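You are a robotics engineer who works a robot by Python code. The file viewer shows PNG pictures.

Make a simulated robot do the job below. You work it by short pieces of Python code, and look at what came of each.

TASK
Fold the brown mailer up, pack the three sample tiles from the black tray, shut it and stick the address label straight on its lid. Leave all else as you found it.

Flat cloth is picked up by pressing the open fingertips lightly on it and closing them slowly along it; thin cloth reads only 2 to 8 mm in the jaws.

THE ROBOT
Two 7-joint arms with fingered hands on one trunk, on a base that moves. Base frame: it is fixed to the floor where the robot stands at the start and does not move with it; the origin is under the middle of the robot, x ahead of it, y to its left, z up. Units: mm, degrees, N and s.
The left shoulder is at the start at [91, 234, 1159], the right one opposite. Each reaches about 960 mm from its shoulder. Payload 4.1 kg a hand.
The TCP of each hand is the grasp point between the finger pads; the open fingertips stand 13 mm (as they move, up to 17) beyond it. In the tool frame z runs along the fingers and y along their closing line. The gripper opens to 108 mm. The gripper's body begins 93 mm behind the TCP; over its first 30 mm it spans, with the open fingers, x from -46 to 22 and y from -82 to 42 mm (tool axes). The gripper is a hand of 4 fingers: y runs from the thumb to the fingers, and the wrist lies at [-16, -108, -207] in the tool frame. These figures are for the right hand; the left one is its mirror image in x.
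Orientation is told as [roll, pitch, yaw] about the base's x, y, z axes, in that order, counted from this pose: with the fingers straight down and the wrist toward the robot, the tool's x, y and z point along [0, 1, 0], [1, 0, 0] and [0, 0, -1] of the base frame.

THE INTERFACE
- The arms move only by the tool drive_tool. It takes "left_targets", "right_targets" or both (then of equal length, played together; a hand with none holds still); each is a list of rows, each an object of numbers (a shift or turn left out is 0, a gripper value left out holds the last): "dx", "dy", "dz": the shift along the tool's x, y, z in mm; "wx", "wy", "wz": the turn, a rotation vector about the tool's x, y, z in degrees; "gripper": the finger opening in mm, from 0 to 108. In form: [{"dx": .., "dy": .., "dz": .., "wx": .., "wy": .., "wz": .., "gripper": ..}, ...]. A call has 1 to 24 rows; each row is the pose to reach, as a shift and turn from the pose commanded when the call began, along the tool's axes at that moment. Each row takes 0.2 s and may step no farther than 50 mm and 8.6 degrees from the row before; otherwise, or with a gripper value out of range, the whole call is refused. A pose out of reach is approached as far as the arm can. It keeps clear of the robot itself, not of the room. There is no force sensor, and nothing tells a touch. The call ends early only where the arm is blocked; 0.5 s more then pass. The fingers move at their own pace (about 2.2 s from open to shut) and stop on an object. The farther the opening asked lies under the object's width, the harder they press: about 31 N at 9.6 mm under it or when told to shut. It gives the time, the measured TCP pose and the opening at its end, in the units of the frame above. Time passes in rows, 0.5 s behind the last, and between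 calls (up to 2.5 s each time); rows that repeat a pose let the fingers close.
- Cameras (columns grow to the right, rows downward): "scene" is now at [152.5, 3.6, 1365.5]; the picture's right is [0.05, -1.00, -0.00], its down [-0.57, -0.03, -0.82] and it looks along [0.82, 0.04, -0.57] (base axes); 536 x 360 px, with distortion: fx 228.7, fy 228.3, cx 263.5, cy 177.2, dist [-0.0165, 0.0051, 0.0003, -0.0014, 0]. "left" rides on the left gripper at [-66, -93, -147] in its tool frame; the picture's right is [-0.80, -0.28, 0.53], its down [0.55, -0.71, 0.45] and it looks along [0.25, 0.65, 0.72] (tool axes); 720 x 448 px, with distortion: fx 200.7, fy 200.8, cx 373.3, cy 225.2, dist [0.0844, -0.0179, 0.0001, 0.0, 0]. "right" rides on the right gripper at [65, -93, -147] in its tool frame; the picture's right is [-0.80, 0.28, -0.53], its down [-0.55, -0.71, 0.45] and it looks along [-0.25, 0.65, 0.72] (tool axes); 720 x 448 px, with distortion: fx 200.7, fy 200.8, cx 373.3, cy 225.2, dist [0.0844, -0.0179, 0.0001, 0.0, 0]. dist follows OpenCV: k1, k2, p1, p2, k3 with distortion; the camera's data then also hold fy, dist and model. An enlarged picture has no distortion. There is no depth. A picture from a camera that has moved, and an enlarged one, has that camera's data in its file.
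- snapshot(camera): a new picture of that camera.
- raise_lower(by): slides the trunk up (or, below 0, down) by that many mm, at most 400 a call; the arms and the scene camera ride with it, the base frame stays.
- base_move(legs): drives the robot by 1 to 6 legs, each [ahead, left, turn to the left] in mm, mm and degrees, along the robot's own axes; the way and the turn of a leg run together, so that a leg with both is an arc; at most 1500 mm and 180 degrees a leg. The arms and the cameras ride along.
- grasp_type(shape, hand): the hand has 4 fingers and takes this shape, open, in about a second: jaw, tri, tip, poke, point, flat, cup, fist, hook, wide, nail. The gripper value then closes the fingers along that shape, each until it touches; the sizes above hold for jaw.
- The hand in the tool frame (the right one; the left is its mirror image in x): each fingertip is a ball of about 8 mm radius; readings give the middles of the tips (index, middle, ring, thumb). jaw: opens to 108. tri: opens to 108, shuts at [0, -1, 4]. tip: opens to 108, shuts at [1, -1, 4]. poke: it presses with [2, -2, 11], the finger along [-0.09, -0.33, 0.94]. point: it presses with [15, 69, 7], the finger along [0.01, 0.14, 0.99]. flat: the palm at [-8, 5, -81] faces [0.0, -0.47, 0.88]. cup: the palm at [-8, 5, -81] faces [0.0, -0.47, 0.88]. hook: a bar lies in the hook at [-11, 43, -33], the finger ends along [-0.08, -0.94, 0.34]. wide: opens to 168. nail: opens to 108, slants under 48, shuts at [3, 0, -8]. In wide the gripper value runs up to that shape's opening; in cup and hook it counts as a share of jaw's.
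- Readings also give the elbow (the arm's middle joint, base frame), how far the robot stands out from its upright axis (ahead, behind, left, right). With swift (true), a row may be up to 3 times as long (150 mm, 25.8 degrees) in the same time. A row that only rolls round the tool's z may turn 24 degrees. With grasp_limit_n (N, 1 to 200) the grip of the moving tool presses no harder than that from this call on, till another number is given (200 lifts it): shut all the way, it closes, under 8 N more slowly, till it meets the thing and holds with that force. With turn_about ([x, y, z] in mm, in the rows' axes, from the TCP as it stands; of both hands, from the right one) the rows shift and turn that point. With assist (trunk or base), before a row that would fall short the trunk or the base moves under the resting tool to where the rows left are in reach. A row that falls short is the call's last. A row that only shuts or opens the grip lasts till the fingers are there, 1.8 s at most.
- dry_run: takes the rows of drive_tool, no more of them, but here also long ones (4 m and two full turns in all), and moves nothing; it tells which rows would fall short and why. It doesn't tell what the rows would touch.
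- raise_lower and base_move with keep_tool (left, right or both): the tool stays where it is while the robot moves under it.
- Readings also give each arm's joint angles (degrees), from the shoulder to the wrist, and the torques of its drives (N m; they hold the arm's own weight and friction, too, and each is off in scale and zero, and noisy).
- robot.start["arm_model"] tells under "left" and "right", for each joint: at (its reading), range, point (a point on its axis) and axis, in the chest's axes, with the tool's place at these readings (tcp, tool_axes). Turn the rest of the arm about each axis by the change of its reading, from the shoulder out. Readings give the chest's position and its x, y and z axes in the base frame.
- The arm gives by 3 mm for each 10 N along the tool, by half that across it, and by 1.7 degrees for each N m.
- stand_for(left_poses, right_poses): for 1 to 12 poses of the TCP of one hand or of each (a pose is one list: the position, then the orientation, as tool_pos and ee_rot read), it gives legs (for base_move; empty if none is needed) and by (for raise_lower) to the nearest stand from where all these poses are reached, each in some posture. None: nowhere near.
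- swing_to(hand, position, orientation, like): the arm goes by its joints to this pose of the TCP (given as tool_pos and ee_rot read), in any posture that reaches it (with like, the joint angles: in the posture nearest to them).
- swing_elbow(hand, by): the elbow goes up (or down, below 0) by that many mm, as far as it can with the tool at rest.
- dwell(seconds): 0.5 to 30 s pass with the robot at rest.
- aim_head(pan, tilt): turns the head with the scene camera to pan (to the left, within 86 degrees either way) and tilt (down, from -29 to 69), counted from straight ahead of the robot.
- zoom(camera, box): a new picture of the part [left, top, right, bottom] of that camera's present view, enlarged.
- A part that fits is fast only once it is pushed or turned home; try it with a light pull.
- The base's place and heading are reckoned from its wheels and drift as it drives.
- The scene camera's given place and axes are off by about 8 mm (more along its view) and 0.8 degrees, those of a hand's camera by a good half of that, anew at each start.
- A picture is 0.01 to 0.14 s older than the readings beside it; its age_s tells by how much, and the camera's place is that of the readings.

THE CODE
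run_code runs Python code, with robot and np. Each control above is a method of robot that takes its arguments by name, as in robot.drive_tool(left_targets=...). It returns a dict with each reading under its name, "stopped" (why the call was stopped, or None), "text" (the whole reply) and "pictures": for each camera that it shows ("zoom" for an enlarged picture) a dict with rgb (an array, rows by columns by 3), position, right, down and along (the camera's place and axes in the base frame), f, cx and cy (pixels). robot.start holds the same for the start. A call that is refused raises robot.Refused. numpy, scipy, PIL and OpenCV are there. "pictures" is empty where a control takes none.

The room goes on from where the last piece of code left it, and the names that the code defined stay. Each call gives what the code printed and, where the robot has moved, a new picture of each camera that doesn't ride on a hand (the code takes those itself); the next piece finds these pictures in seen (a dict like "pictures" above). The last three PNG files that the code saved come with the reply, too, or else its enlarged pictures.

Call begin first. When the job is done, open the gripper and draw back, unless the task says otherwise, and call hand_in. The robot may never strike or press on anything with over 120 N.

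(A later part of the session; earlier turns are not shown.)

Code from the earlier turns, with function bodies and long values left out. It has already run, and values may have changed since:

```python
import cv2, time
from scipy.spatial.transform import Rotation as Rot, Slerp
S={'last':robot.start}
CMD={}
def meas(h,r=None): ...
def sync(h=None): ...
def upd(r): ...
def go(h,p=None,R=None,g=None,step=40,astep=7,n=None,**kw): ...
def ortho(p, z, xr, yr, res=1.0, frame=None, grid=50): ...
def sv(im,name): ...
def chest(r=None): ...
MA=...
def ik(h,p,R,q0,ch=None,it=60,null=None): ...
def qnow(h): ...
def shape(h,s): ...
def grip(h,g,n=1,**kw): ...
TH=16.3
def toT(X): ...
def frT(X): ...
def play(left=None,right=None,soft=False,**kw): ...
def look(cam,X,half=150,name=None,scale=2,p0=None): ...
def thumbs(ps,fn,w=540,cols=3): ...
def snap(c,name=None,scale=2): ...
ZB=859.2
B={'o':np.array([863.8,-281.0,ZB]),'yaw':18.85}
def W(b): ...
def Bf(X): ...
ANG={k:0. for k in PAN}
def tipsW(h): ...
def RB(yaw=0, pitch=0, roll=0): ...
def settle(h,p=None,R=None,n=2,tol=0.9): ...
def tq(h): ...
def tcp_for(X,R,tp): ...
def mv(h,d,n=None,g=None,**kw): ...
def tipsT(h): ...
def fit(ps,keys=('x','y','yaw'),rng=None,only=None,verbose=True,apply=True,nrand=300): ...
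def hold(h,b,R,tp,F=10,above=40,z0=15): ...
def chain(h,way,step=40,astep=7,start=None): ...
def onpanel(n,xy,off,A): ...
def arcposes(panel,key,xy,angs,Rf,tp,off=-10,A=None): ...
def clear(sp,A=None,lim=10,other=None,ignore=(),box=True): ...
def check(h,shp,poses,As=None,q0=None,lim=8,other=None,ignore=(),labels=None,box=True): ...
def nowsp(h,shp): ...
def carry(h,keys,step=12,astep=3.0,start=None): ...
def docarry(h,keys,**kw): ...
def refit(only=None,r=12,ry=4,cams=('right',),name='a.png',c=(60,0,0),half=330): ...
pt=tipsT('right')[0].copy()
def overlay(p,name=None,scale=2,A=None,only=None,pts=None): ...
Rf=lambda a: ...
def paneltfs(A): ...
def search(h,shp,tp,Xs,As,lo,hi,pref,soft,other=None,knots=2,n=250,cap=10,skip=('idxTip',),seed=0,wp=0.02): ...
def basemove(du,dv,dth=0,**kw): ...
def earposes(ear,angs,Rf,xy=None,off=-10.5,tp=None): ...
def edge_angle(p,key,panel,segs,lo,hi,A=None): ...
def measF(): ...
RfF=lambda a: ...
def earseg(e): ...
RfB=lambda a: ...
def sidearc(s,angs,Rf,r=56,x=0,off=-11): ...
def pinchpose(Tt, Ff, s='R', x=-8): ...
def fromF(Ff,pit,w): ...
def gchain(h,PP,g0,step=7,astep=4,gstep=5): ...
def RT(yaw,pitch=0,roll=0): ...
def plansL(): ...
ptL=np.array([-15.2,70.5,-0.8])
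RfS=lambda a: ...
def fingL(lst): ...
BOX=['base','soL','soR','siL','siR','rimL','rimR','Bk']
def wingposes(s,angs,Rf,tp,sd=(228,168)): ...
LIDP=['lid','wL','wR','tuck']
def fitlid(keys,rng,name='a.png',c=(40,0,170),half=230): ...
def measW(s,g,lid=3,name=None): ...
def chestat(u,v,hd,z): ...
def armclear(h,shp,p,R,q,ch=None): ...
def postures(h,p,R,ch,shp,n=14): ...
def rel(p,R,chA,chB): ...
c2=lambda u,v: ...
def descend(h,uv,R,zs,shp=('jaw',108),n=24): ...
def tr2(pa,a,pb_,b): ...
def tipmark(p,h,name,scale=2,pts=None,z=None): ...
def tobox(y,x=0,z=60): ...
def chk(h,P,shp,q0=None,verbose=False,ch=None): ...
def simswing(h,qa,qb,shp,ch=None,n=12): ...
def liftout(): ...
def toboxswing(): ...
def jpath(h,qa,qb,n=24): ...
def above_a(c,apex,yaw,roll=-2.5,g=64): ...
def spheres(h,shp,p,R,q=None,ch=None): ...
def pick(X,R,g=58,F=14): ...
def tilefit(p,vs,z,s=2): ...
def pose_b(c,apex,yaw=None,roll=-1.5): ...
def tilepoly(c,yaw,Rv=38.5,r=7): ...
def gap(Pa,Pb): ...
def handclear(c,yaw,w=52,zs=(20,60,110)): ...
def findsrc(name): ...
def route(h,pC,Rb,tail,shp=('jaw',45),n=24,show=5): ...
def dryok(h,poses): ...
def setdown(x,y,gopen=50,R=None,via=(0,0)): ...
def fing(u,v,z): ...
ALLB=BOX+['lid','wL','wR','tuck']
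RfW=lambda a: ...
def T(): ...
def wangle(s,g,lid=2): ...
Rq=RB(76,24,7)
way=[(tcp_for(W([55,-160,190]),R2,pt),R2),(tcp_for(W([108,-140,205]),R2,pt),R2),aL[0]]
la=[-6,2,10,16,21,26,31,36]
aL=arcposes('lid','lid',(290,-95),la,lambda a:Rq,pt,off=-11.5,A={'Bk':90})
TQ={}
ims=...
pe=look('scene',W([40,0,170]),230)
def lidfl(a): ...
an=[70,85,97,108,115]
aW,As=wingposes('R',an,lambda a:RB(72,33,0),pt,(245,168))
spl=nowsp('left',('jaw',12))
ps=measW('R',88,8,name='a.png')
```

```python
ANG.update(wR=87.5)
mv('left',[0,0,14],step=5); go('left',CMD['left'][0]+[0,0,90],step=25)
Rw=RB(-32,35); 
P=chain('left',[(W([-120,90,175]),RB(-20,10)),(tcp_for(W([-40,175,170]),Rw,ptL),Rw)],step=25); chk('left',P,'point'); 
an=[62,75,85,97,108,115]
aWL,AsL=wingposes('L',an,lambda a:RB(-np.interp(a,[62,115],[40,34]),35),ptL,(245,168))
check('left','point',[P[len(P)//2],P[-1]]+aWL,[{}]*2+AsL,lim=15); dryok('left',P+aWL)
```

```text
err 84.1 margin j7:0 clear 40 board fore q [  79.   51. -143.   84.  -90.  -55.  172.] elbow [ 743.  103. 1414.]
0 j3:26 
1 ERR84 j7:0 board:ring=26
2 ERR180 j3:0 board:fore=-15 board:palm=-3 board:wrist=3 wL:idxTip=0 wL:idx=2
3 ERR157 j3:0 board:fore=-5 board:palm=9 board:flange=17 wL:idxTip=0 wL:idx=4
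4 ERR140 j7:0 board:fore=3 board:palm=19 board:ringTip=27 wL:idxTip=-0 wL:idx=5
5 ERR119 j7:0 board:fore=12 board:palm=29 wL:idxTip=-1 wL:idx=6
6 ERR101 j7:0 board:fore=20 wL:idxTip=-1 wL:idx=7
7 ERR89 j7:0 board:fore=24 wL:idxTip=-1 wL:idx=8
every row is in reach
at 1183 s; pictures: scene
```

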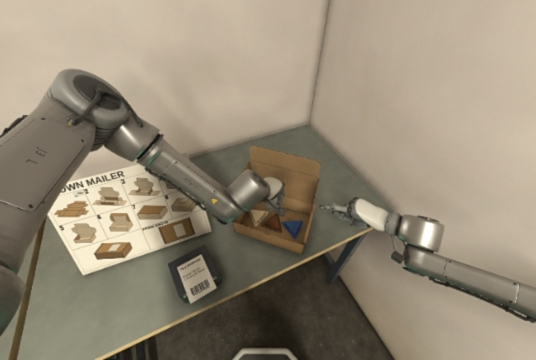

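```python
mv('left',[0,0,0]) if False else None
from contextlib import contextmanager
@contextmanager
def boxat(u,v,yT):
    o,y=B['o'].copy(),B['yaw']; B['o']=frT([u,v,ZB]); B['yaw']=yT+TH
    try: yield
    finally: B['o'],B['yaw']=o,y
def tuckpinch(tau,y,lid=4,a=50,lag=0):
    A={'Bk':89,'lid':lid,'tuck':tau}; R=RB(0,tau+lid-1-lag); return tcp_for(W(onpanel('tuck',(320+a,y),-1.5,A)),R,[0,0,3.5]),R
def strad(th,tau,y=5,a=44,D=72,Bk=88.4,off=0):
    # thumb on the tuck at a, fingers on the lid, tips D apart
    A={'Bk':Bk,'lid':180-th-Bk,'tuck':tau}; Tt=onpanel('tuck',(320+a,y),-11.5-off,A)
    ss=np.linspace(320,200,241); F=np.array([onpanel('lid',(s,y),-11,A) for s in ss]); i=np.argmin(np.abs(np.linalg.norm(F-Tt,axis=1)-D)); Ff=F[i]
    d=Ff-Tt; R=RB(0,np.degrees(np.arctan2(d[2],d[0]))+1); return (tcp_for(W((Tt+Ff)/2),R,[0,0,3.5]),R),A,320-ss[i]
SEED={'left':[[40,45,-70,100,10,-60,70],[70,55,-100,100,20,-40,90],[15,30,-40,100,-10,-70,60],[30,70,-60,100,-60,30,130]],'right':[[30,45,-60,100,20,-60,0],[20,60,-60,100,20,10,30],[10,40,-20,100,85,-45,-50],[50,60,-80,110,40,-50,40]]}
def evalp(h,poses,shp,ch):
    best_=(-999,)
    for s in SEED[h]:
        q=np.array(s,float); m=MA[h]; mg=99; cl=999; bad=False
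        for p_,R_ in poses:
            q,e,P_=ik(h,p_,R_,q,ch)
            if e>2: bad=True; break
            mg=min(mg,np.minimum(q-m['rng'][:,0],m['rng'][:,1]-q).min()); cl=min(cl,armclear(h,shp,p_,R_,q,ch)[0])
        if not bad: best_=max(best_,(round(min(mg*2,cl)),round(mg),round(cl)))
    return best_
def keyposes():
    K={}
    K['aL']=('left','point',wingposes('L',[62,90,115],lambda a:RB(-45,33),ptL,(245,168))[0])
    K['aR']=('right',('jaw',12),[(W([-13,3,z]),RB(15,0)) for z in (130,31)])
    K['bL']=('left',('jaw',20),[tuckpinch(t,70) for t in (0,20,40,60,80)])
    K['bR']=('right',('jaw',20),[(W([-84,-85,z]),RB(0,2)) for z in (110,57)])
    K['cL']=('left',('jaw',56),[strad(*x)[0] for x in ((80,58),(60,76),(40,80),(28,104),(5,92))])
    R_=RB(100,28); K['cR']=('right','point',[(tcp_for(W([96,y,50]),R_,pt),R_) for y in (-100,0)])
    return K
t=time.time()
for bx,stand in [((700,-470,-20),(90,-330,-15)),((700,-470,-20),(130,-280,-10)),((700,-470,-30),(130,-280,-15)),((700,-450,-45),(130,-250,-15)),((700,-450,-45),(180,-230,-20)),((700,-450,-45),(100,-200,-25)),((700,-420,-55),(150,-200,-20))]:
    ch=chestat(stand[0],stand[1],stand[2]+TH,1400)
    with boxat(*bx): print(bx,stand,{k:evalp(h,P_,s_,ch) for k,(h,s_,P_) in keyposes().items()})
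print(time.time()-t)
```

```text
(700, -470, -20) (90, -330, -15) {'aL': (77, 48, 77), 'aR': (62, 31, 107), 'bL': (44, 30, 44), 'bR': (48, 24, 134), 'cL': (41, 21, 72), 'cR': (-999,)}
(700, -470, -20) (130, -280, -10) {'aL': (78, 45, 78), 'aR': (58, 29, 107), 'bL': (45, 30, 45), 'bR': (43, 22, 134), 'cL': (41, 20, 60), 'cR': (-999,)}
(700, -470, -30) (130, -280, -15) {'aL': (45, 64, 45), 'aR': (59, 30, 77), 'bL': (47, 24, 58), 'bR': (40, 20, 134), 'cL': (40, 21, 40), 'cR': (-999,)}
(700, -450, -45) (130, -250, -15) {'aL': (-15, 51, -15), 'aR': (39, 19, 107), 'bL': (37, 18, 37), 'bR': (34, 17, 134), 'cL': (19, 10, 39), 'cR': (1, 50, 1)}
(700, -450, -45) (180, -230, -20) {'aL': (-15, 66, -15), 'aR': (35, 18, 107), 'bL': (35, 26, 35), 'bR': (35, 18, 134), 'cL': (2, 1, 39), 'cR': (1, 50, 1)}
(700, -450, -45) (100, -200, -25) {'aL': (-15, 55, -15), 'aR': (60, 30, 107), 'bL': (38, 21, 38), 'bR': (38, 19, 134), 'cL': (26, 13, 39), 'cR': (-999,)}
(700, -420, -55) (150, -200, -20) {'aL': (-51, 41, -51), 'aR': (33, 16, 107), 'bL': (26, 28, 26), 'bR': (20, 10, 134), 'cL': (5, 6, 5), 'cR': (58, 51, 58)}
1.4983654022216797
at 1183 s; pictures: none, as the robot has not moved
```

```python
P=chain('left',[(W([-130,60,165]),RB(5,8)),(frT((560,-200,1030)),RT(-35,10))],step=30); chk('left',P,('jaw',12))
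if dryok('left',P): play(left=P)
print(qnow('left'),toT(S['last']['left_elbow']))
mv('right',[-20,-25,10]); 
P=chain('right',[(W([-110,-200,165]),RB(45,15))],step=30); chk('right',P,'point'); play(right=P); shape('right','jaw'); sync('right')
P=chain('right',[(W([-100,-70,140]),RB(10,2),45)],step=30); chk('right',P,('jaw',45)); print(qnow('right'),toT(S['last']['right_elbow']))
ch=chestat(80,-290,-13+TH,chest()[0][2])
for h in ('left','right'):
    q,e,P_=ik(h,*CMD[h][:2],qnow(h),ch); print(h,q,e,toT(P_[3]))
```

```text
err 0.0 margin j4:0 clear 168 disp palm q [  70.   38. -134.  144.  -12. -100.  133.] elbow [ 733.   42. 1329.]
every row is in reach
[  55.5   42.8 -120.3  144.1  -16.1 -101.1  116.8] [ 705.4  105.3 1264.1]
err 0.1 margin j4:4 clear 107 wallR elbow q [ -3.  52. -47. 139.  -5. -53.  47.] elbow [  26. -641. 1165.]
err 0.0 margin j4:5 clear 188 wallR elbow q [  13.   15.  -53.  121.  -17. -100.   63.] elbow [ 215. -483. 1054.]
[ -3.6  52.6 -47.  139.6  -5.6 -53.5  47.7] [  28.3 -640.6 1166. ]
left [  65.9   69.1 -123.9  134.6  -23.1  -56.6  114.6] 0.0031520117933247667 [ 510.7  169.2 1399.4]
right [  3.6  29.6 -56.  133.9 -19.7 -76.1  51. ] 0.021382995419740085 [  99.7 -709.4 1074. ]
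at 1190 s; pictures: scene
```

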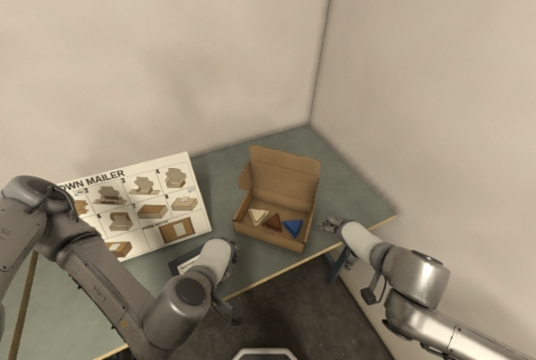

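```python
basemove(-115,0,0,keep_tool='both')
P=chain('right',[(W([-95,-55,135]),RB(5,2),45)],step=30); chk('right',P,('jaw',45)); play(right=P)
basemove(0,-130,8,keep_tool='both'); print(qnow('left'),qnow('right'),toT(S['last']['left_elbow']),toT(S['last']['right_elbow']))
o0=B['o'].copy(); ps_=refit(only=ALLB,r=12,ry=3,cams=('left','right'),name='b.png',c=(0,0,90),half=280); print(B['o']-o0)
```

```text
None [] [99.3, -105.5, -8.5] T [  65.7 -129.1    0. ]
err 0.0 margin j4:19 clear 194 wallR elbow q [ 28.   6. -50.  97. -11. -95.  69.] elbow [ 212. -463. 1090.]
None [] [145.3, -229.7, -0.8] T [  75.  -261.2    0. ]
[  60.3   69.2 -119.2  136.8  -21.8  -62.1  112.3] [  26.6    1.5  -57.5   98.3  -16.9 -105.5   80. ] [ 525.1  179.  1381.3] [ 261.3 -531.  1081.2]
fit {'x': 794.6, 'y': -197.6, 'yaw': -28.2} score 1065 of 3075 T [ 707.2 -412.7  859.2]
[ 2.6 -2.1  0. ]
at 1199 s; pictures: scene, b.png
```

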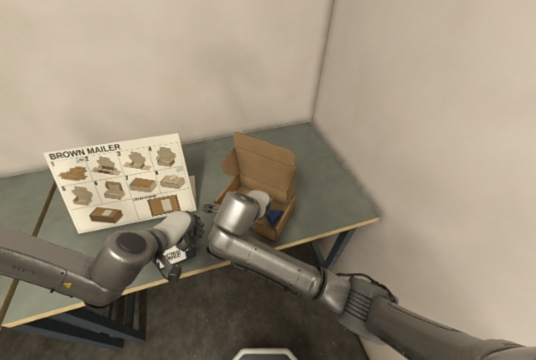

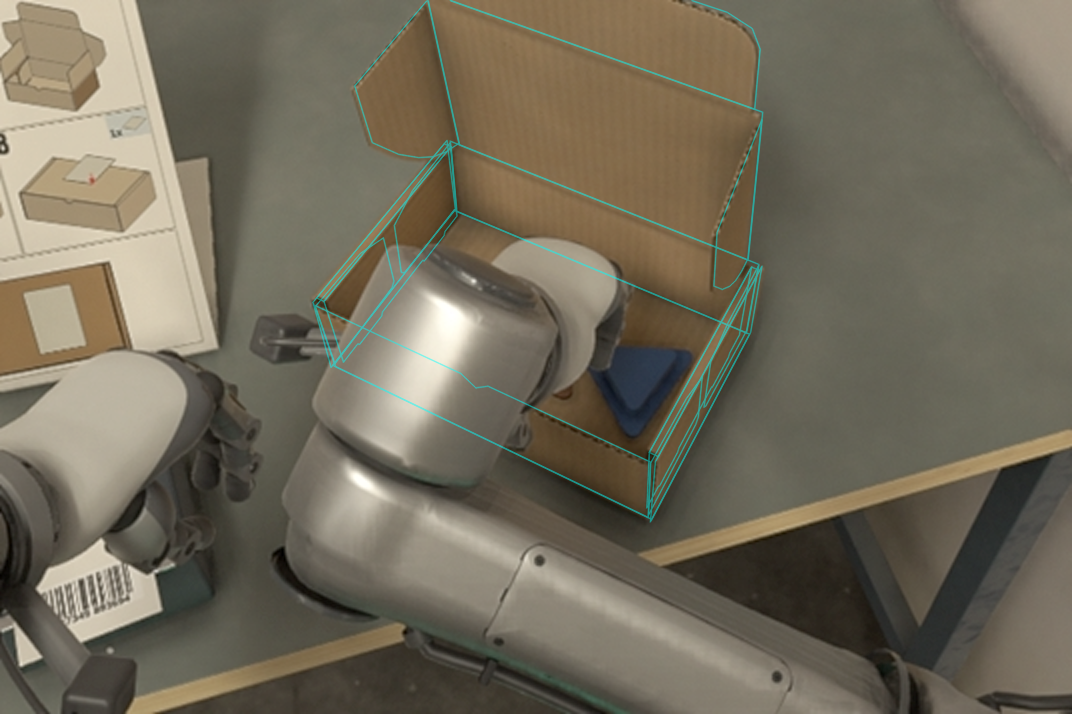

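```python
r=upd(robot.swing_elbow(hand='right',by=90)); sync('right'); print(qnow('right'),toT(S['last']['right_elbow']))
Rg=RB(0,2); pg=W([-84,-45,57]); go('right',pg+[0,0,50],Rg,g=45); settle('right'); go('right',pg,Rg,step=20); settle('right')
grip('right',0,grasp_limit_n=14); grip('right',0,n=2); print(Bf(tipsW('right')),S['last']['right_width'])
P,BB=carry('right',[(700,-470,TH-20)]); chk('right',P,('jaw',8))
docarry('right',[(700,-470,TH-20)],astep=2.5,step=10); print(qnow('right'),toT(S['last']['right_elbow']))
grip('right',45,n=2,grasp_limit_n=200); go('right',CMD['right'][0]+[0,0,75],step=20)
ps_=refit(only=ALLB,r=8,ry=5,cams=('left','right'),name='b.png',c=(0,0,90),half=280)
```

```text
[  46.5   15.   -78.6  104.6   10.2 -108.3  109.1] [ 347.1 -626.2 1166.6]
[[-80.3 -34.7  53.3]
 [-79.4 -51.1  53.5]
 [-79.1 -69.8  55.4]
 [-93.4 -42.1  53.5]] 0.7
err 0.0 margin j6:17 clear 77 wallR elbow q [ 45.  33. -86. 103.   7. -76.  99.] elbow [ 302. -730. 1192.]
clear {'wallR': 258, 'wallB': 367, 'disp': 104, 'board': 86}
[ 44.5  32.5 -85.4 103.1   7.  -76.7  98.7] [ 301.8 -733.8 1191.6]
fit {'x': 805.3, 'y': -264.6, 'yaw': -11.1} score 1024 of 3079 T [ 698.7 -480.   859.2]
at 1214 s; pictures: scene, b.png
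```

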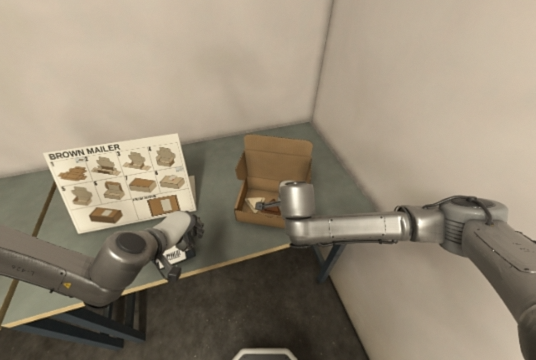

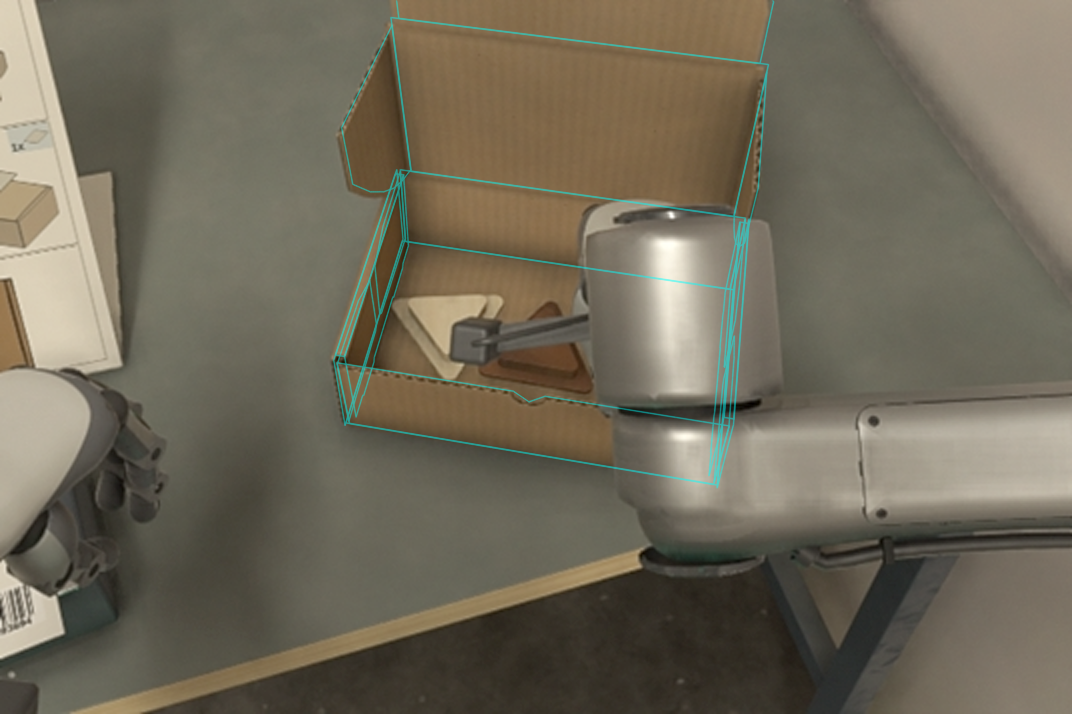

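```python
shape('right','tri'); sync('right'); grip('right',14,3); print(tipsT('right'))
p=snap('right'); im=ortho(p,ZB+17,(-90,90),(-130,130),0.3,(B['o'],B['yaw']),20); sv(im,'a.png')
shape('left','point'); sync('left')
Rw=RB(-45,33); an=[62,75,85,97,108,114]
aWL,AsL=wingposes('L',an,lambda a:Rw,ptL,(245,168))
wayL=[(tcp_for(W([-40,190,165]),Rw,ptL),Rw),aWL[0]]
check('left','point',wayL+aWL[1:],[{}]*2+AsL[1:],lim=15,other=spheres('right',('jaw',12),W([-3,2,31]),RB(12,0))); dryok('left',wayL+aWL[1:])
```

```text
[[  9.1  14.7   3.5]
 [ -9.9  12.9   4. ]
 [-27.4  -8.2 -60.6]
 [  0.7 -15.    2.5]]
0 ERR176 j3:0 
1 ERR220 j3:0 wL:idxTip=11
2 ERR206 j3:0 wL:idxTip=-0 wL:idx=5
3 ERR198 j3:0 wL:idxTip=-0 wL:idx=6
4 ERR192 j3:0 wL:idxTip=-1 wL:idx=7
5 ERR190 j7:0 wL:idxTip=-1 wL:idx=8
6 ERR189 j7:0 wL:idxTip=-1 wL:idx=8
every row is in reach
at 1219 s; pictures: scene, a.png
```

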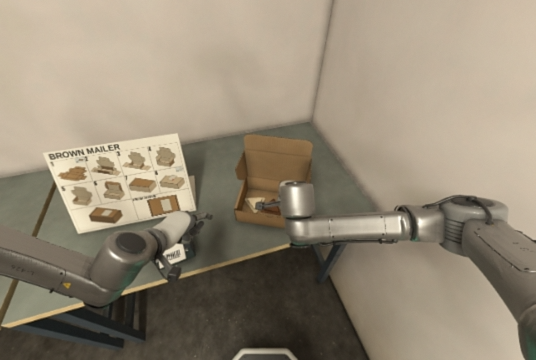

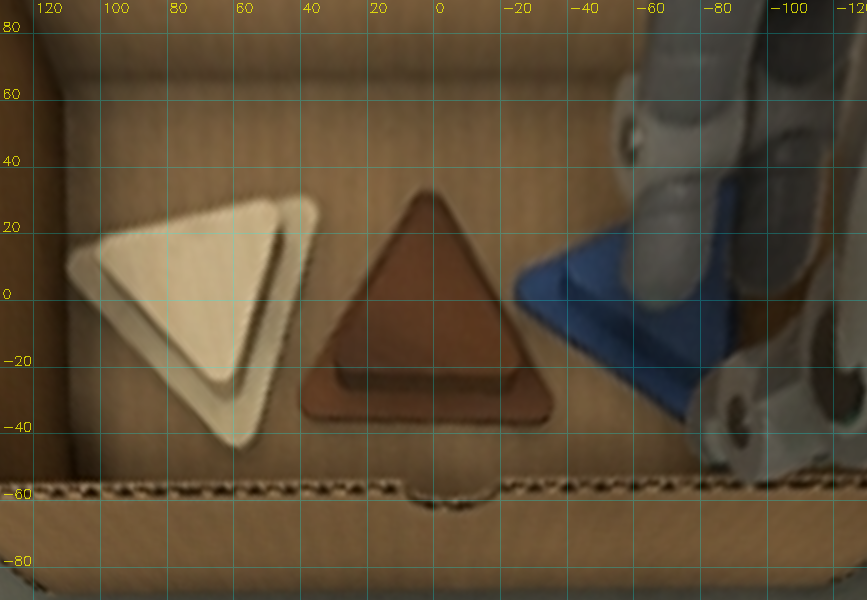

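```python
Rr=RB(12,1); tpr=tipsT('right')[[0,1,3]].mean(0)
go('right',W([-20,-10,125]),Rr,step=25); f=hold('right',[-3,2],Rr,tpr,F=14,above=70,z0=27); spr=nowsp('right',('jaw',12)); print(qnow('right'),toT(S['last']['right_elbow']))
r=upd(robot.swing_elbow(hand='left',by=-130)); sync('left'); print(qnow('left'),toT(S['last']['left_elbow']))
check('left','point',wayL+aWL[1:],[{}]*2+AsL[1:],lim=15,other=spr); chk('left',chain('left',wayL+aWL[1:]),'point'); dryok('left',wayL+aWL[1:])
```

```text
press right [-5.   4.9 29.7] cmd [-7.1  1.6 24.1] f [  3.6   2.1 -15.5] tips z [28.3 26.9 96.7 27.7]
[ 49.5  24.3 -84.2  81.9  13.3 -61.6  90.5] [ 343.5 -685.4 1194.3]
[ 18.4  64.3 -68.6 138.8  -8.6 -61.8  75.1] [ 406.9  227.2 1243.4]
0 j4:63 
1 j4:67 wL:idxTip=11
2 j2:68 wL:idxTip=-0 wL:idx=5
3 j2:68 wL:idxTip=-0 wL:idx=6
4 j2:68 wL:idxTip=-1 wL:idx=7
5 j2:67 wL:idxTip=-1 wL:idx=8
6 j2:67 wL:idxTip=-1 wL:idx=8
err 0.1 margin j4:11 clear 57 board palm q [ 38.  44. -67.  74.  -8.  17.  62.] elbow [ 503.   89. 1207.]
every row is in reach
at 1227 s; pictures: scene
```

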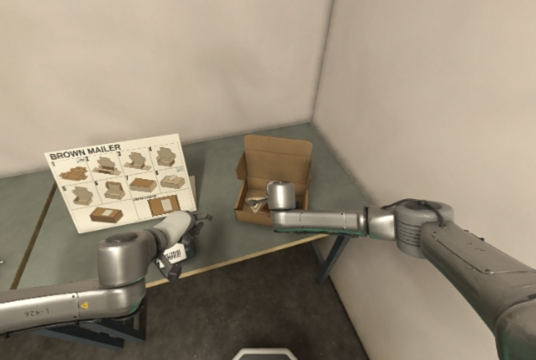

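```python
play(left=chain('left',wayL[:1],step=30)); settle('left'); play(left=chain('left',wayL[1:],step=12)); print(qnow('left'))
play(left=chain('left',aWL[1:],step=7)); ps=measW('L',109,5,name='b.png'); print(Bf(tipsW('left'))[0]); upd(robot.dwell(seconds=16))
play(left=chain('left',aWL[-2::-1],step=10)); ps=measW('L',88,8,name='a.png')
```

```text
[ 38.   46.4 -67.2  71.   -4.7  22.3  60.1]
fit {'Bk': 90.2, 'lid': 5.0, 'wL': 125.9} score 330 of 1542 T [ 698.7 -480.   859.2]
[ 27.7 107.  157.8]
fit {'Bk': 88.0, 'lid': 8.0, 'wL': 88.5} score 420 of 1562 T [ 698.7 -480.   859.2]
at 1253 s; pictures: scene, b.png, a.png
```

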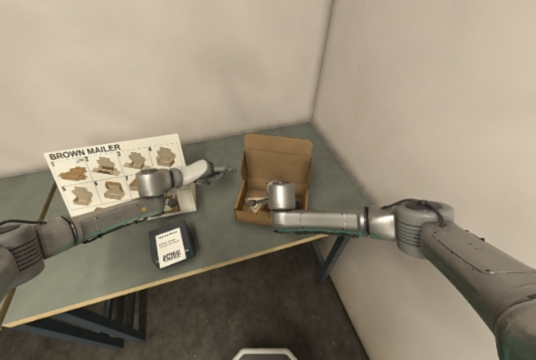

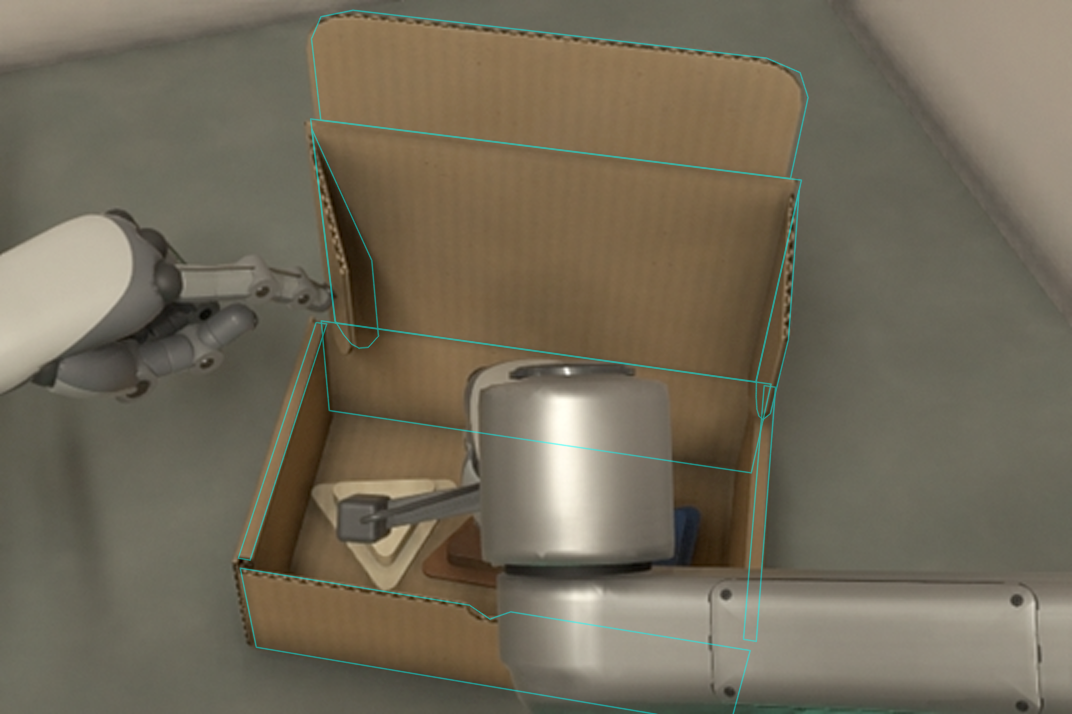

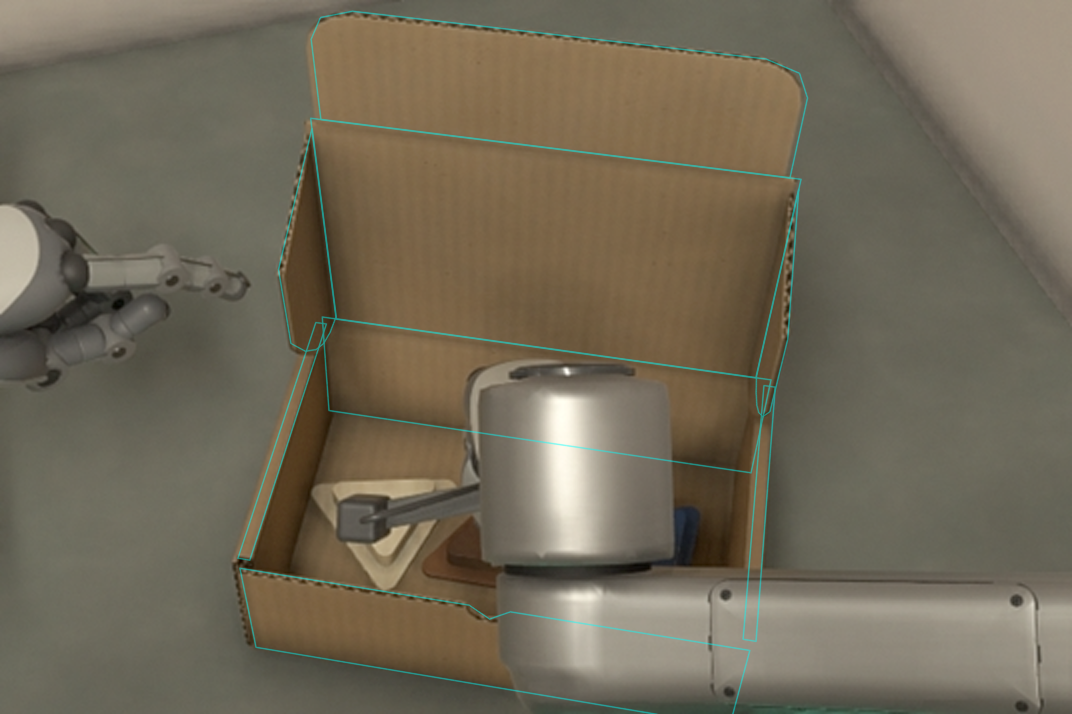

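```python
ANG.update(wL=89.5)
mv('right',[0,0,14],step=5); go('right',CMD['right'][0]+[0,0,85],step=25); shape('right','jaw'); sync('right')
mv('left',[-30,25,40]); 
Rg=RB(0,2); pg=W([-84,-80,57]); P=chain('right',[(pg+[0,0,55],Rg,45)],step=25); chk('right',P+[(pg,Rg)],('jaw',45)); play(right=P); settle('right')
ps_=refit(only=ALLB,r=5,ry=2,cams=('left','right'),name=None,c=(0,0,90),half=280)
Rg=RB(0,2); pg=W([-84,-80,57]); go('right',pg,Rg,step=15); settle('right'); print(Bf(tipsW('right')))
grip('right',0,grasp_limit_n=16); grip('right',0,n=2); print(Bf(tipsW('right')),S['last']['right_width'],qnow('right'),toT(S['last']['right_elbow']))
spr=nowsp('right',('jaw',8))
shape('left','jaw'); sync('left')
taus=[0,10,20,30,40,50,60,70,78]; lids=np.interp(taus,[0,30],[7,4])
TP=[tuckpinch(t,72,l,48) for t,l in zip(taus,lids)]
R_=TP[0][1]; wayL=[(W([-40,180,330]),RB(-20,12)),(TP[0][0]-70*R_[:,2],R_),TP[0]]
check('left',('jaw',45),wayL,lim=15,other=spr)
q=chk('left',chain('left',wayL),('jaw',45)); check('left',('jaw',8),TP,[{'Bk':89,'lid':l,'tuck':t} for t,l in zip(taus,lids)],q0=q,lim=15,other=spr,ignore=('tuck',)); dryok('left',wayL+TP[1:])
```

```text
err 0.0 margin j6:27 clear 52 wallR elbow q [ 42.  35. -83. 105.   6. -81. 102.] elbow [ 281. -742. 1185.]
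fit {'x': 807.0, 'y': -265.6, 'yaw': -10.5} score 1305 of 3066 T [ 700.  -481.4  859.2]
[[ -54.7  -72.2   55. ]
 [ -54.5  -90.5   55.6]
 [ -53.5 -108.    58.9]
 [-115.2  -82.5   53.6]]
[[ -80.8  -73.8   52.9]
 [ -80.4  -90.    53.8]
 [ -81.1 -107.8   56.9]
 [ -94.4  -79.4   54.8]] 0.0 [ 42.1  35.5 -84.3 105.7   5.5 -80.5 102.9] [ 283.6 -748.5 1190.5]
0 j4:26 
1 j3:37 
2 j3:36 
err 0.0 margin j4:25 clear 109 board palm q [  94.   39. -110.   98.   41.  -48.  100.] elbow [ 613.  -70. 1488.]
0 j3:37 
1 j3:38 
2 j3:38 
3 j3:38 
4 j3:38 
5 j3:37 other:cam=28
6 j6:31 other:cam=-4 other:wrist=27
7 j6:24 other:cam=-12 other:wrist=16
8 j6:19 other:cam=9 other:wrist=23
every row is in reach
at 1269 s; pictures: scene, 1665_zoom.png
```

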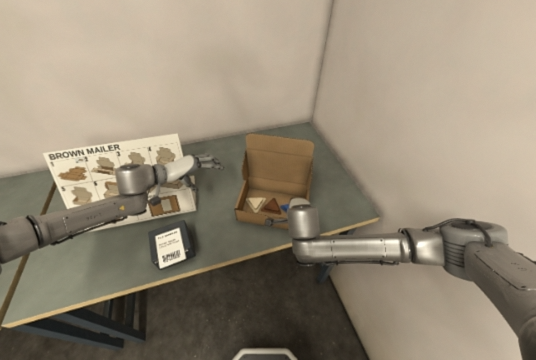

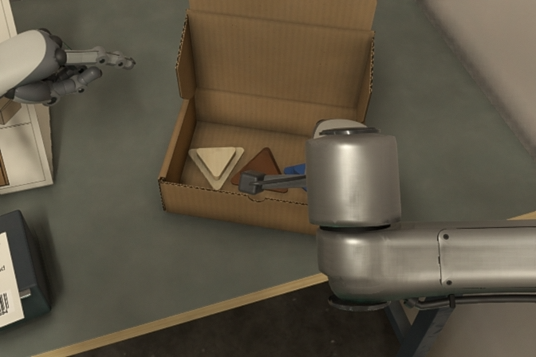

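```python
def tuckpinch(tau,y,lid=4,a=50,lag=0,beta=-18):
    A={'Bk':89,'lid':lid,'tuck':tau}; R=RB(0,tau+lid-1-lag)@Rot.from_euler('y',beta,degrees=True).as_matrix(); return tcp_for(W(onpanel('tuck',(320+a,y),-1.5,A)),R,[0,0,3.5]),R
TP=[tuckpinch(t,66,l,50) for t,l in zip(taus,lids)]
R_=TP[0][1]; up=RB(0,6)[:,2]; wayL=[(W([-20,180,340]),RB(-20,12)),(TP[0][0]-60*up,R_),TP[0]]
check('left',('jaw',45),wayL,lim=15,other=spr)
q=chk('left',chain('left',wayL),('jaw',45)); check('left',('jaw',8),TP,[{'Bk':89,'lid':l,'tuck':t} for t,l in zip(taus,lids)],q0=q,lim=18,other=spr,ignore=('tuck',)); dryok('left',wayL+TP[1:])
```

```text
0 j4:29 
1 j3:39 
2 j3:41 
err 0.0 margin j4:28 clear 107 board palm q [  87.   45. -106.   97.   34.  -32.  107.] elbow [ 613.  -20. 1459.]
0 j3:41 
1 j4:44 
2 j4:43 
3 j4:44 
4 j7:45 
5 j7:37 
6 j7:27 other:cam=23
7 j7:18 other:cam=13
8 j7:13 other:cam=26
every row is in reach
at 1269 s; pictures: scene
```

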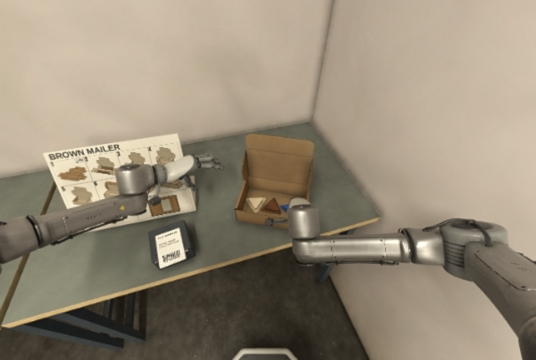

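```python
TP=[tuckpinch(t,72,l,50) for t,l in zip(taus,lids)]
wayL=[(W([-20,180,340]),RB(-20,12),50),(TP[0][0]-60*up,R_),TP[0]]
play(left=chain('left',wayL[:2],step=30)); settle('left'); print(qnow('left'))
ps=fitlid(('Bk','lid'),{'Bk':2,'lid':4},name=None); print(ANG['Bk']+ANG['lid'])
l0=ANG['Bk']+ANG['lid']-89; lids=np.interp(taus,[0,30],[l0,4]); TP=[tuckpinch(t,72,l,50) for t,l in zip(taus,lids)]
go('left',*TP[0],step=12); settle('left'); print(Bf(tipsW('left')),onpanel('tuck',(370,72),-1.5,{}))
p=snap('left'); overlay(p,'a.png',2,only=LIDP); p=look('scene',W([50,40,250]),140); overlay(p,'b.png',2,only=LIDP)
```

```text
[  94.    49.8 -105.5  103.7   41.6  -33.3  103.5]
fit {'Bk': 88.5, 'lid': 8.0} score 231 of 1571 T [ 700.  -481.4  859.2]
96.505
[[ 92.5  64.  292.9]
 [ 93.4  80.1 287.4]
 [ 93.5  98.  287.1]
 [ 27.1  74.5 283.8]] [ 61.2  72.  287.3]
at 1277 s; pictures: scene, a.png, b.png
```

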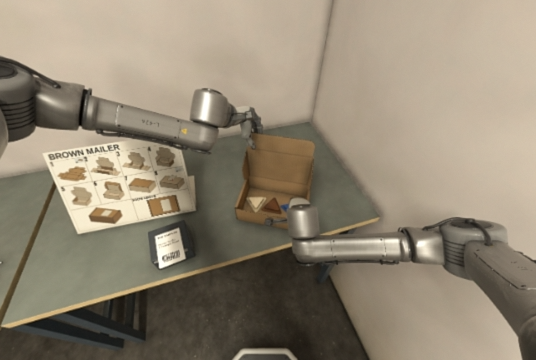

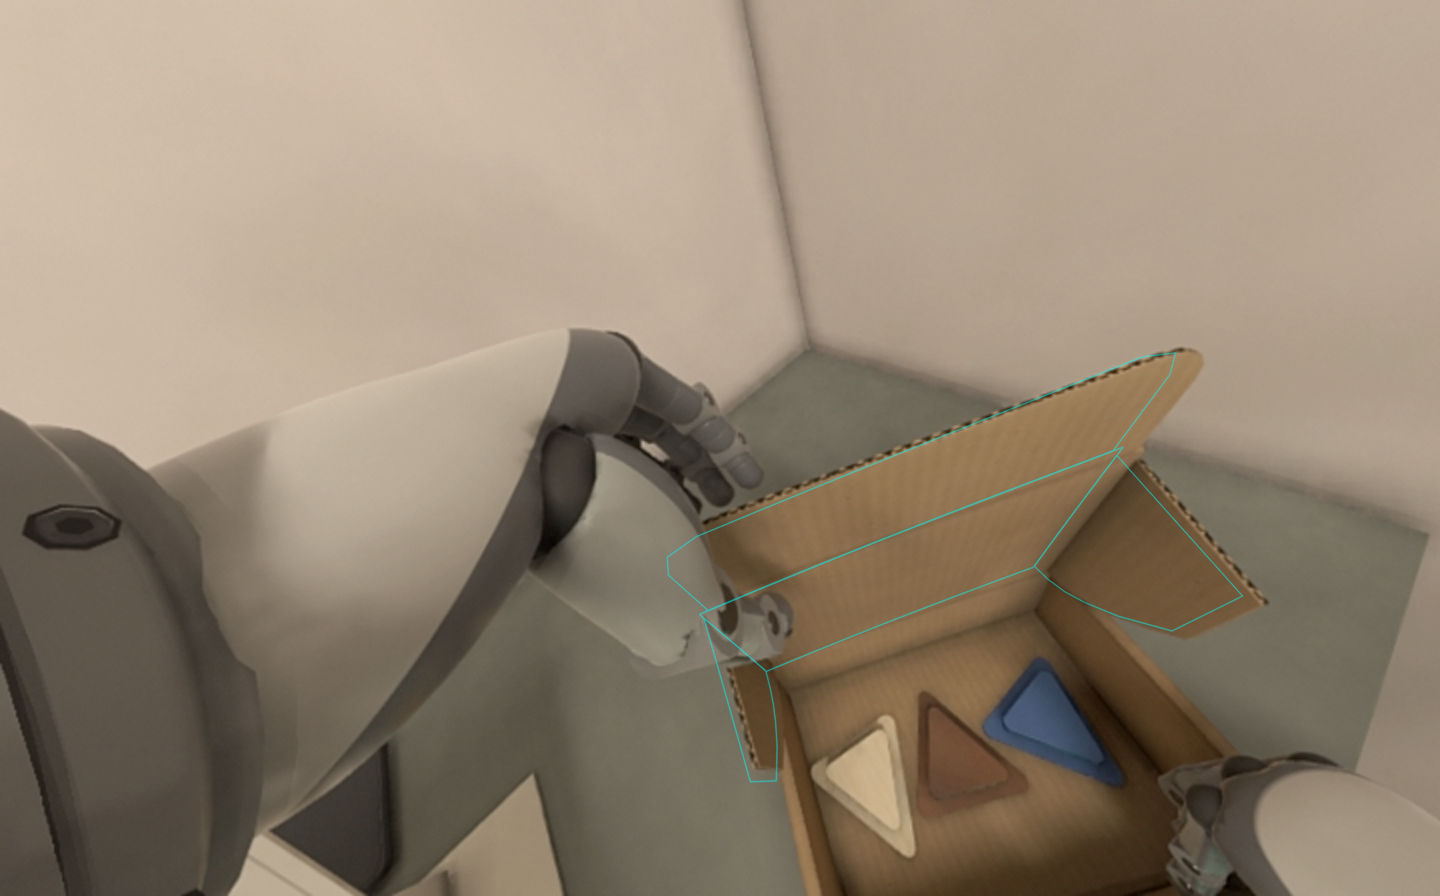

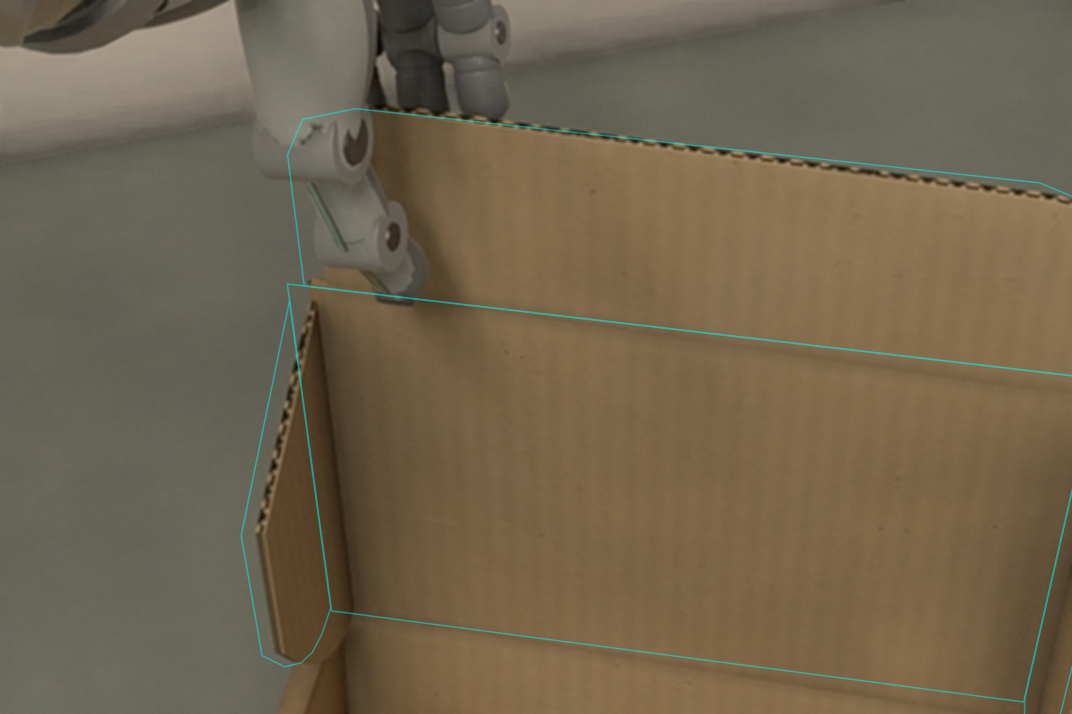

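```python
ps=[look('scene',W([30,0,130]),260),snap('left'),snap('right')]
fit(ps,('x','y','yaw'),{'x':8,'y':10,'yaw':4},only=ALLB); fit(ps,('Bk','lid','wL','wR'),{'Bk':2,'lid':3,'wL':4,'wR':4},only=LIDP+['Bk']); fit(ps,('x','y','yaw'),{'x':2,'y':2,'yaw':1},only=ALLB)
overlay(ps[0],'a.png',2,only=LIDP+['Bk','F','rimL','rimR']); overlay(ps[1],'b.png',2,only=LIDP+['Bk','F','rimL','rimR'])
print(Bf(tipsW('right')))
l0=ANG['Bk']+ANG['lid']-89; lids=np.interp(taus,[0,30],[l0,4]); TP=[tuckpinch(t,72,l,50) for t,l in zip(taus,lids)]
spr=nowsp('right',('jaw',8)); check('left',('jaw',8),TP,[{'Bk':89,'lid':l,'tuck':t} for t,l in zip(taus,lids)],lim=18,other=spr,ignore=('tuck',))
```

```text
fit {'x': 806.5, 'y': -269.3, 'yaw': -12.9} score 968 of 3034 T [ 698.5 -484.8  859.2]
fit {'Bk': 88.6, 'lid': 7.9, 'wL': 89.8, 'wR': 85.5} score 444 of 1572 T [ 698.5 -484.8  859.2]
fit {'x': 806.9, 'y': -270.3, 'yaw': -12.5} score 930 of 3037 T [ 698.6 -485.9  859.2]
[[ -77.8  -70.6   51.8]
 [ -77.7  -87.5   52.6]
 [ -77.4 -105.6   55.7]
 [ -92.4  -78.2   52.1]]
0 j3:42 
1 j4:45 
2 j4:44 
3 j4:45 
4 j7:48 
5 j7:39 
6 j7:25 other:cam=30
7 j7:14 other:cam=20
8 j7:8 other:cam=31
at 1277 s; pictures: a.png, b.png
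```

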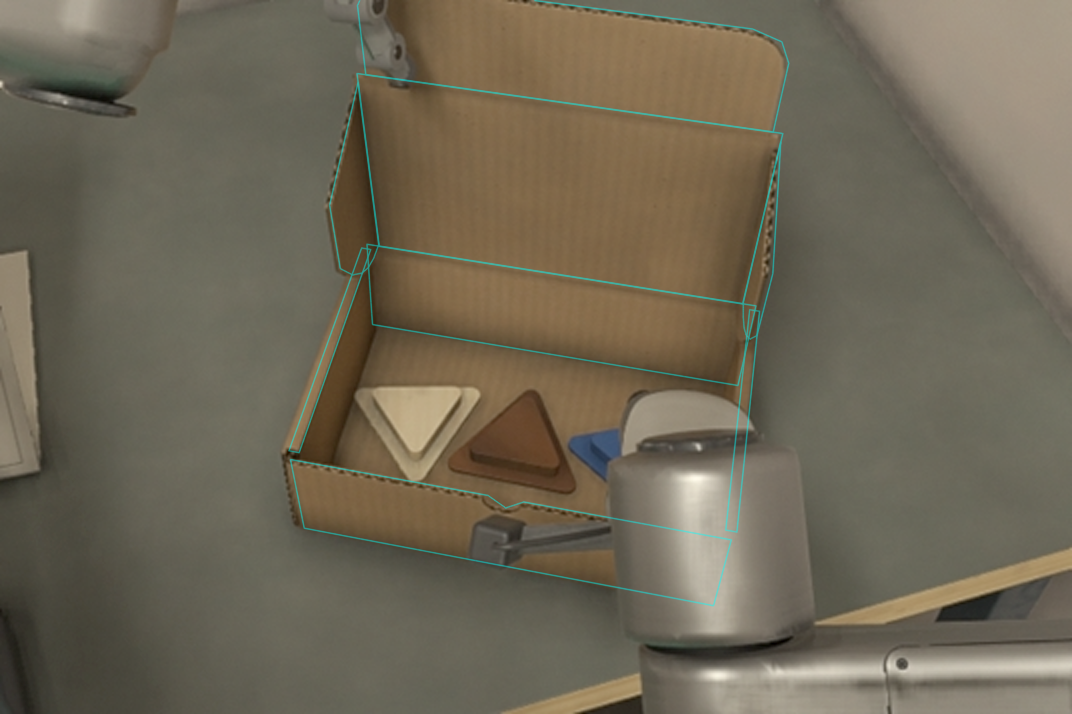

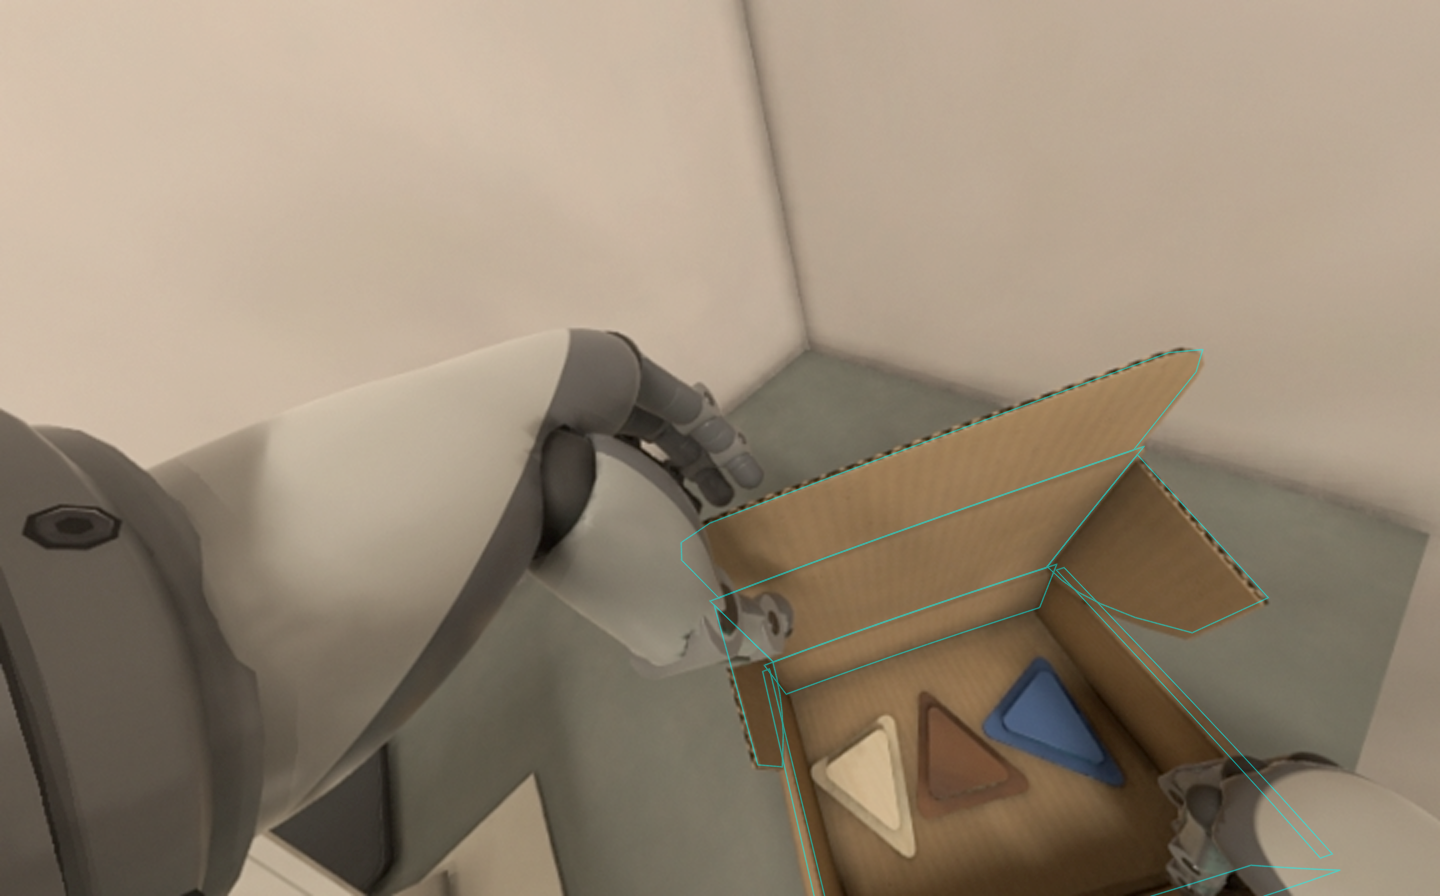

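```python
settle('left',*TP[0]); grip('left',0,grasp_limit_n=18); grip('left',0,n=2); print(Bf(tipsW('left')),S['last']['left_width'])
play(left=chain('left',TP[1:5],step=8,astep=3.5)); print(Bf(tipsW('left')),S['last']['left_width'],CMD['left'][0]-meas('left')[0],qnow('left'))
ANG.update(tuck=40,lid=4,Bk=89)
ps=[look('scene',W([30,0,160]),240),snap('left'),snap('right')]; fit(ps,('Bk','lid','tuck'),{'Bk':2,'lid':8,'tuck':14},only=LIDP+['Bk'])
overlay(ps[0],'a.png',2,only=LIDP+['Bk','F','rimL','rimR']); overlay(ps[2],'b.png',2,only=LIDP+['Bk','F','rimL','rimR'])
```

```text
[[ 63.7  63.  289.5]
 [ 64.9  81.7 284. ]
 [ 64.7  98.4 281.4]
 [ 50.2  70.3 286.8]] 0.0
[[ 41.6  65.  285.9]
 [ 44.3  82.4 280.5]
 [ 45.1 100.9 278.4]
 [ 30.7  72.6 275.9]] 0.0 [ 2.8 -2.1 -4.3] [ 51.5  44.9 -77.7  97.1 -37.1 -38.6 122.5]
fit {'Bk': 90.9, 'lid': 9.6, 'tuck': 49.1} score 331 of 1549 T [ 698.6 -485.9  859.2]
at 1284 s; pictures: scene, a.png, b.png
```

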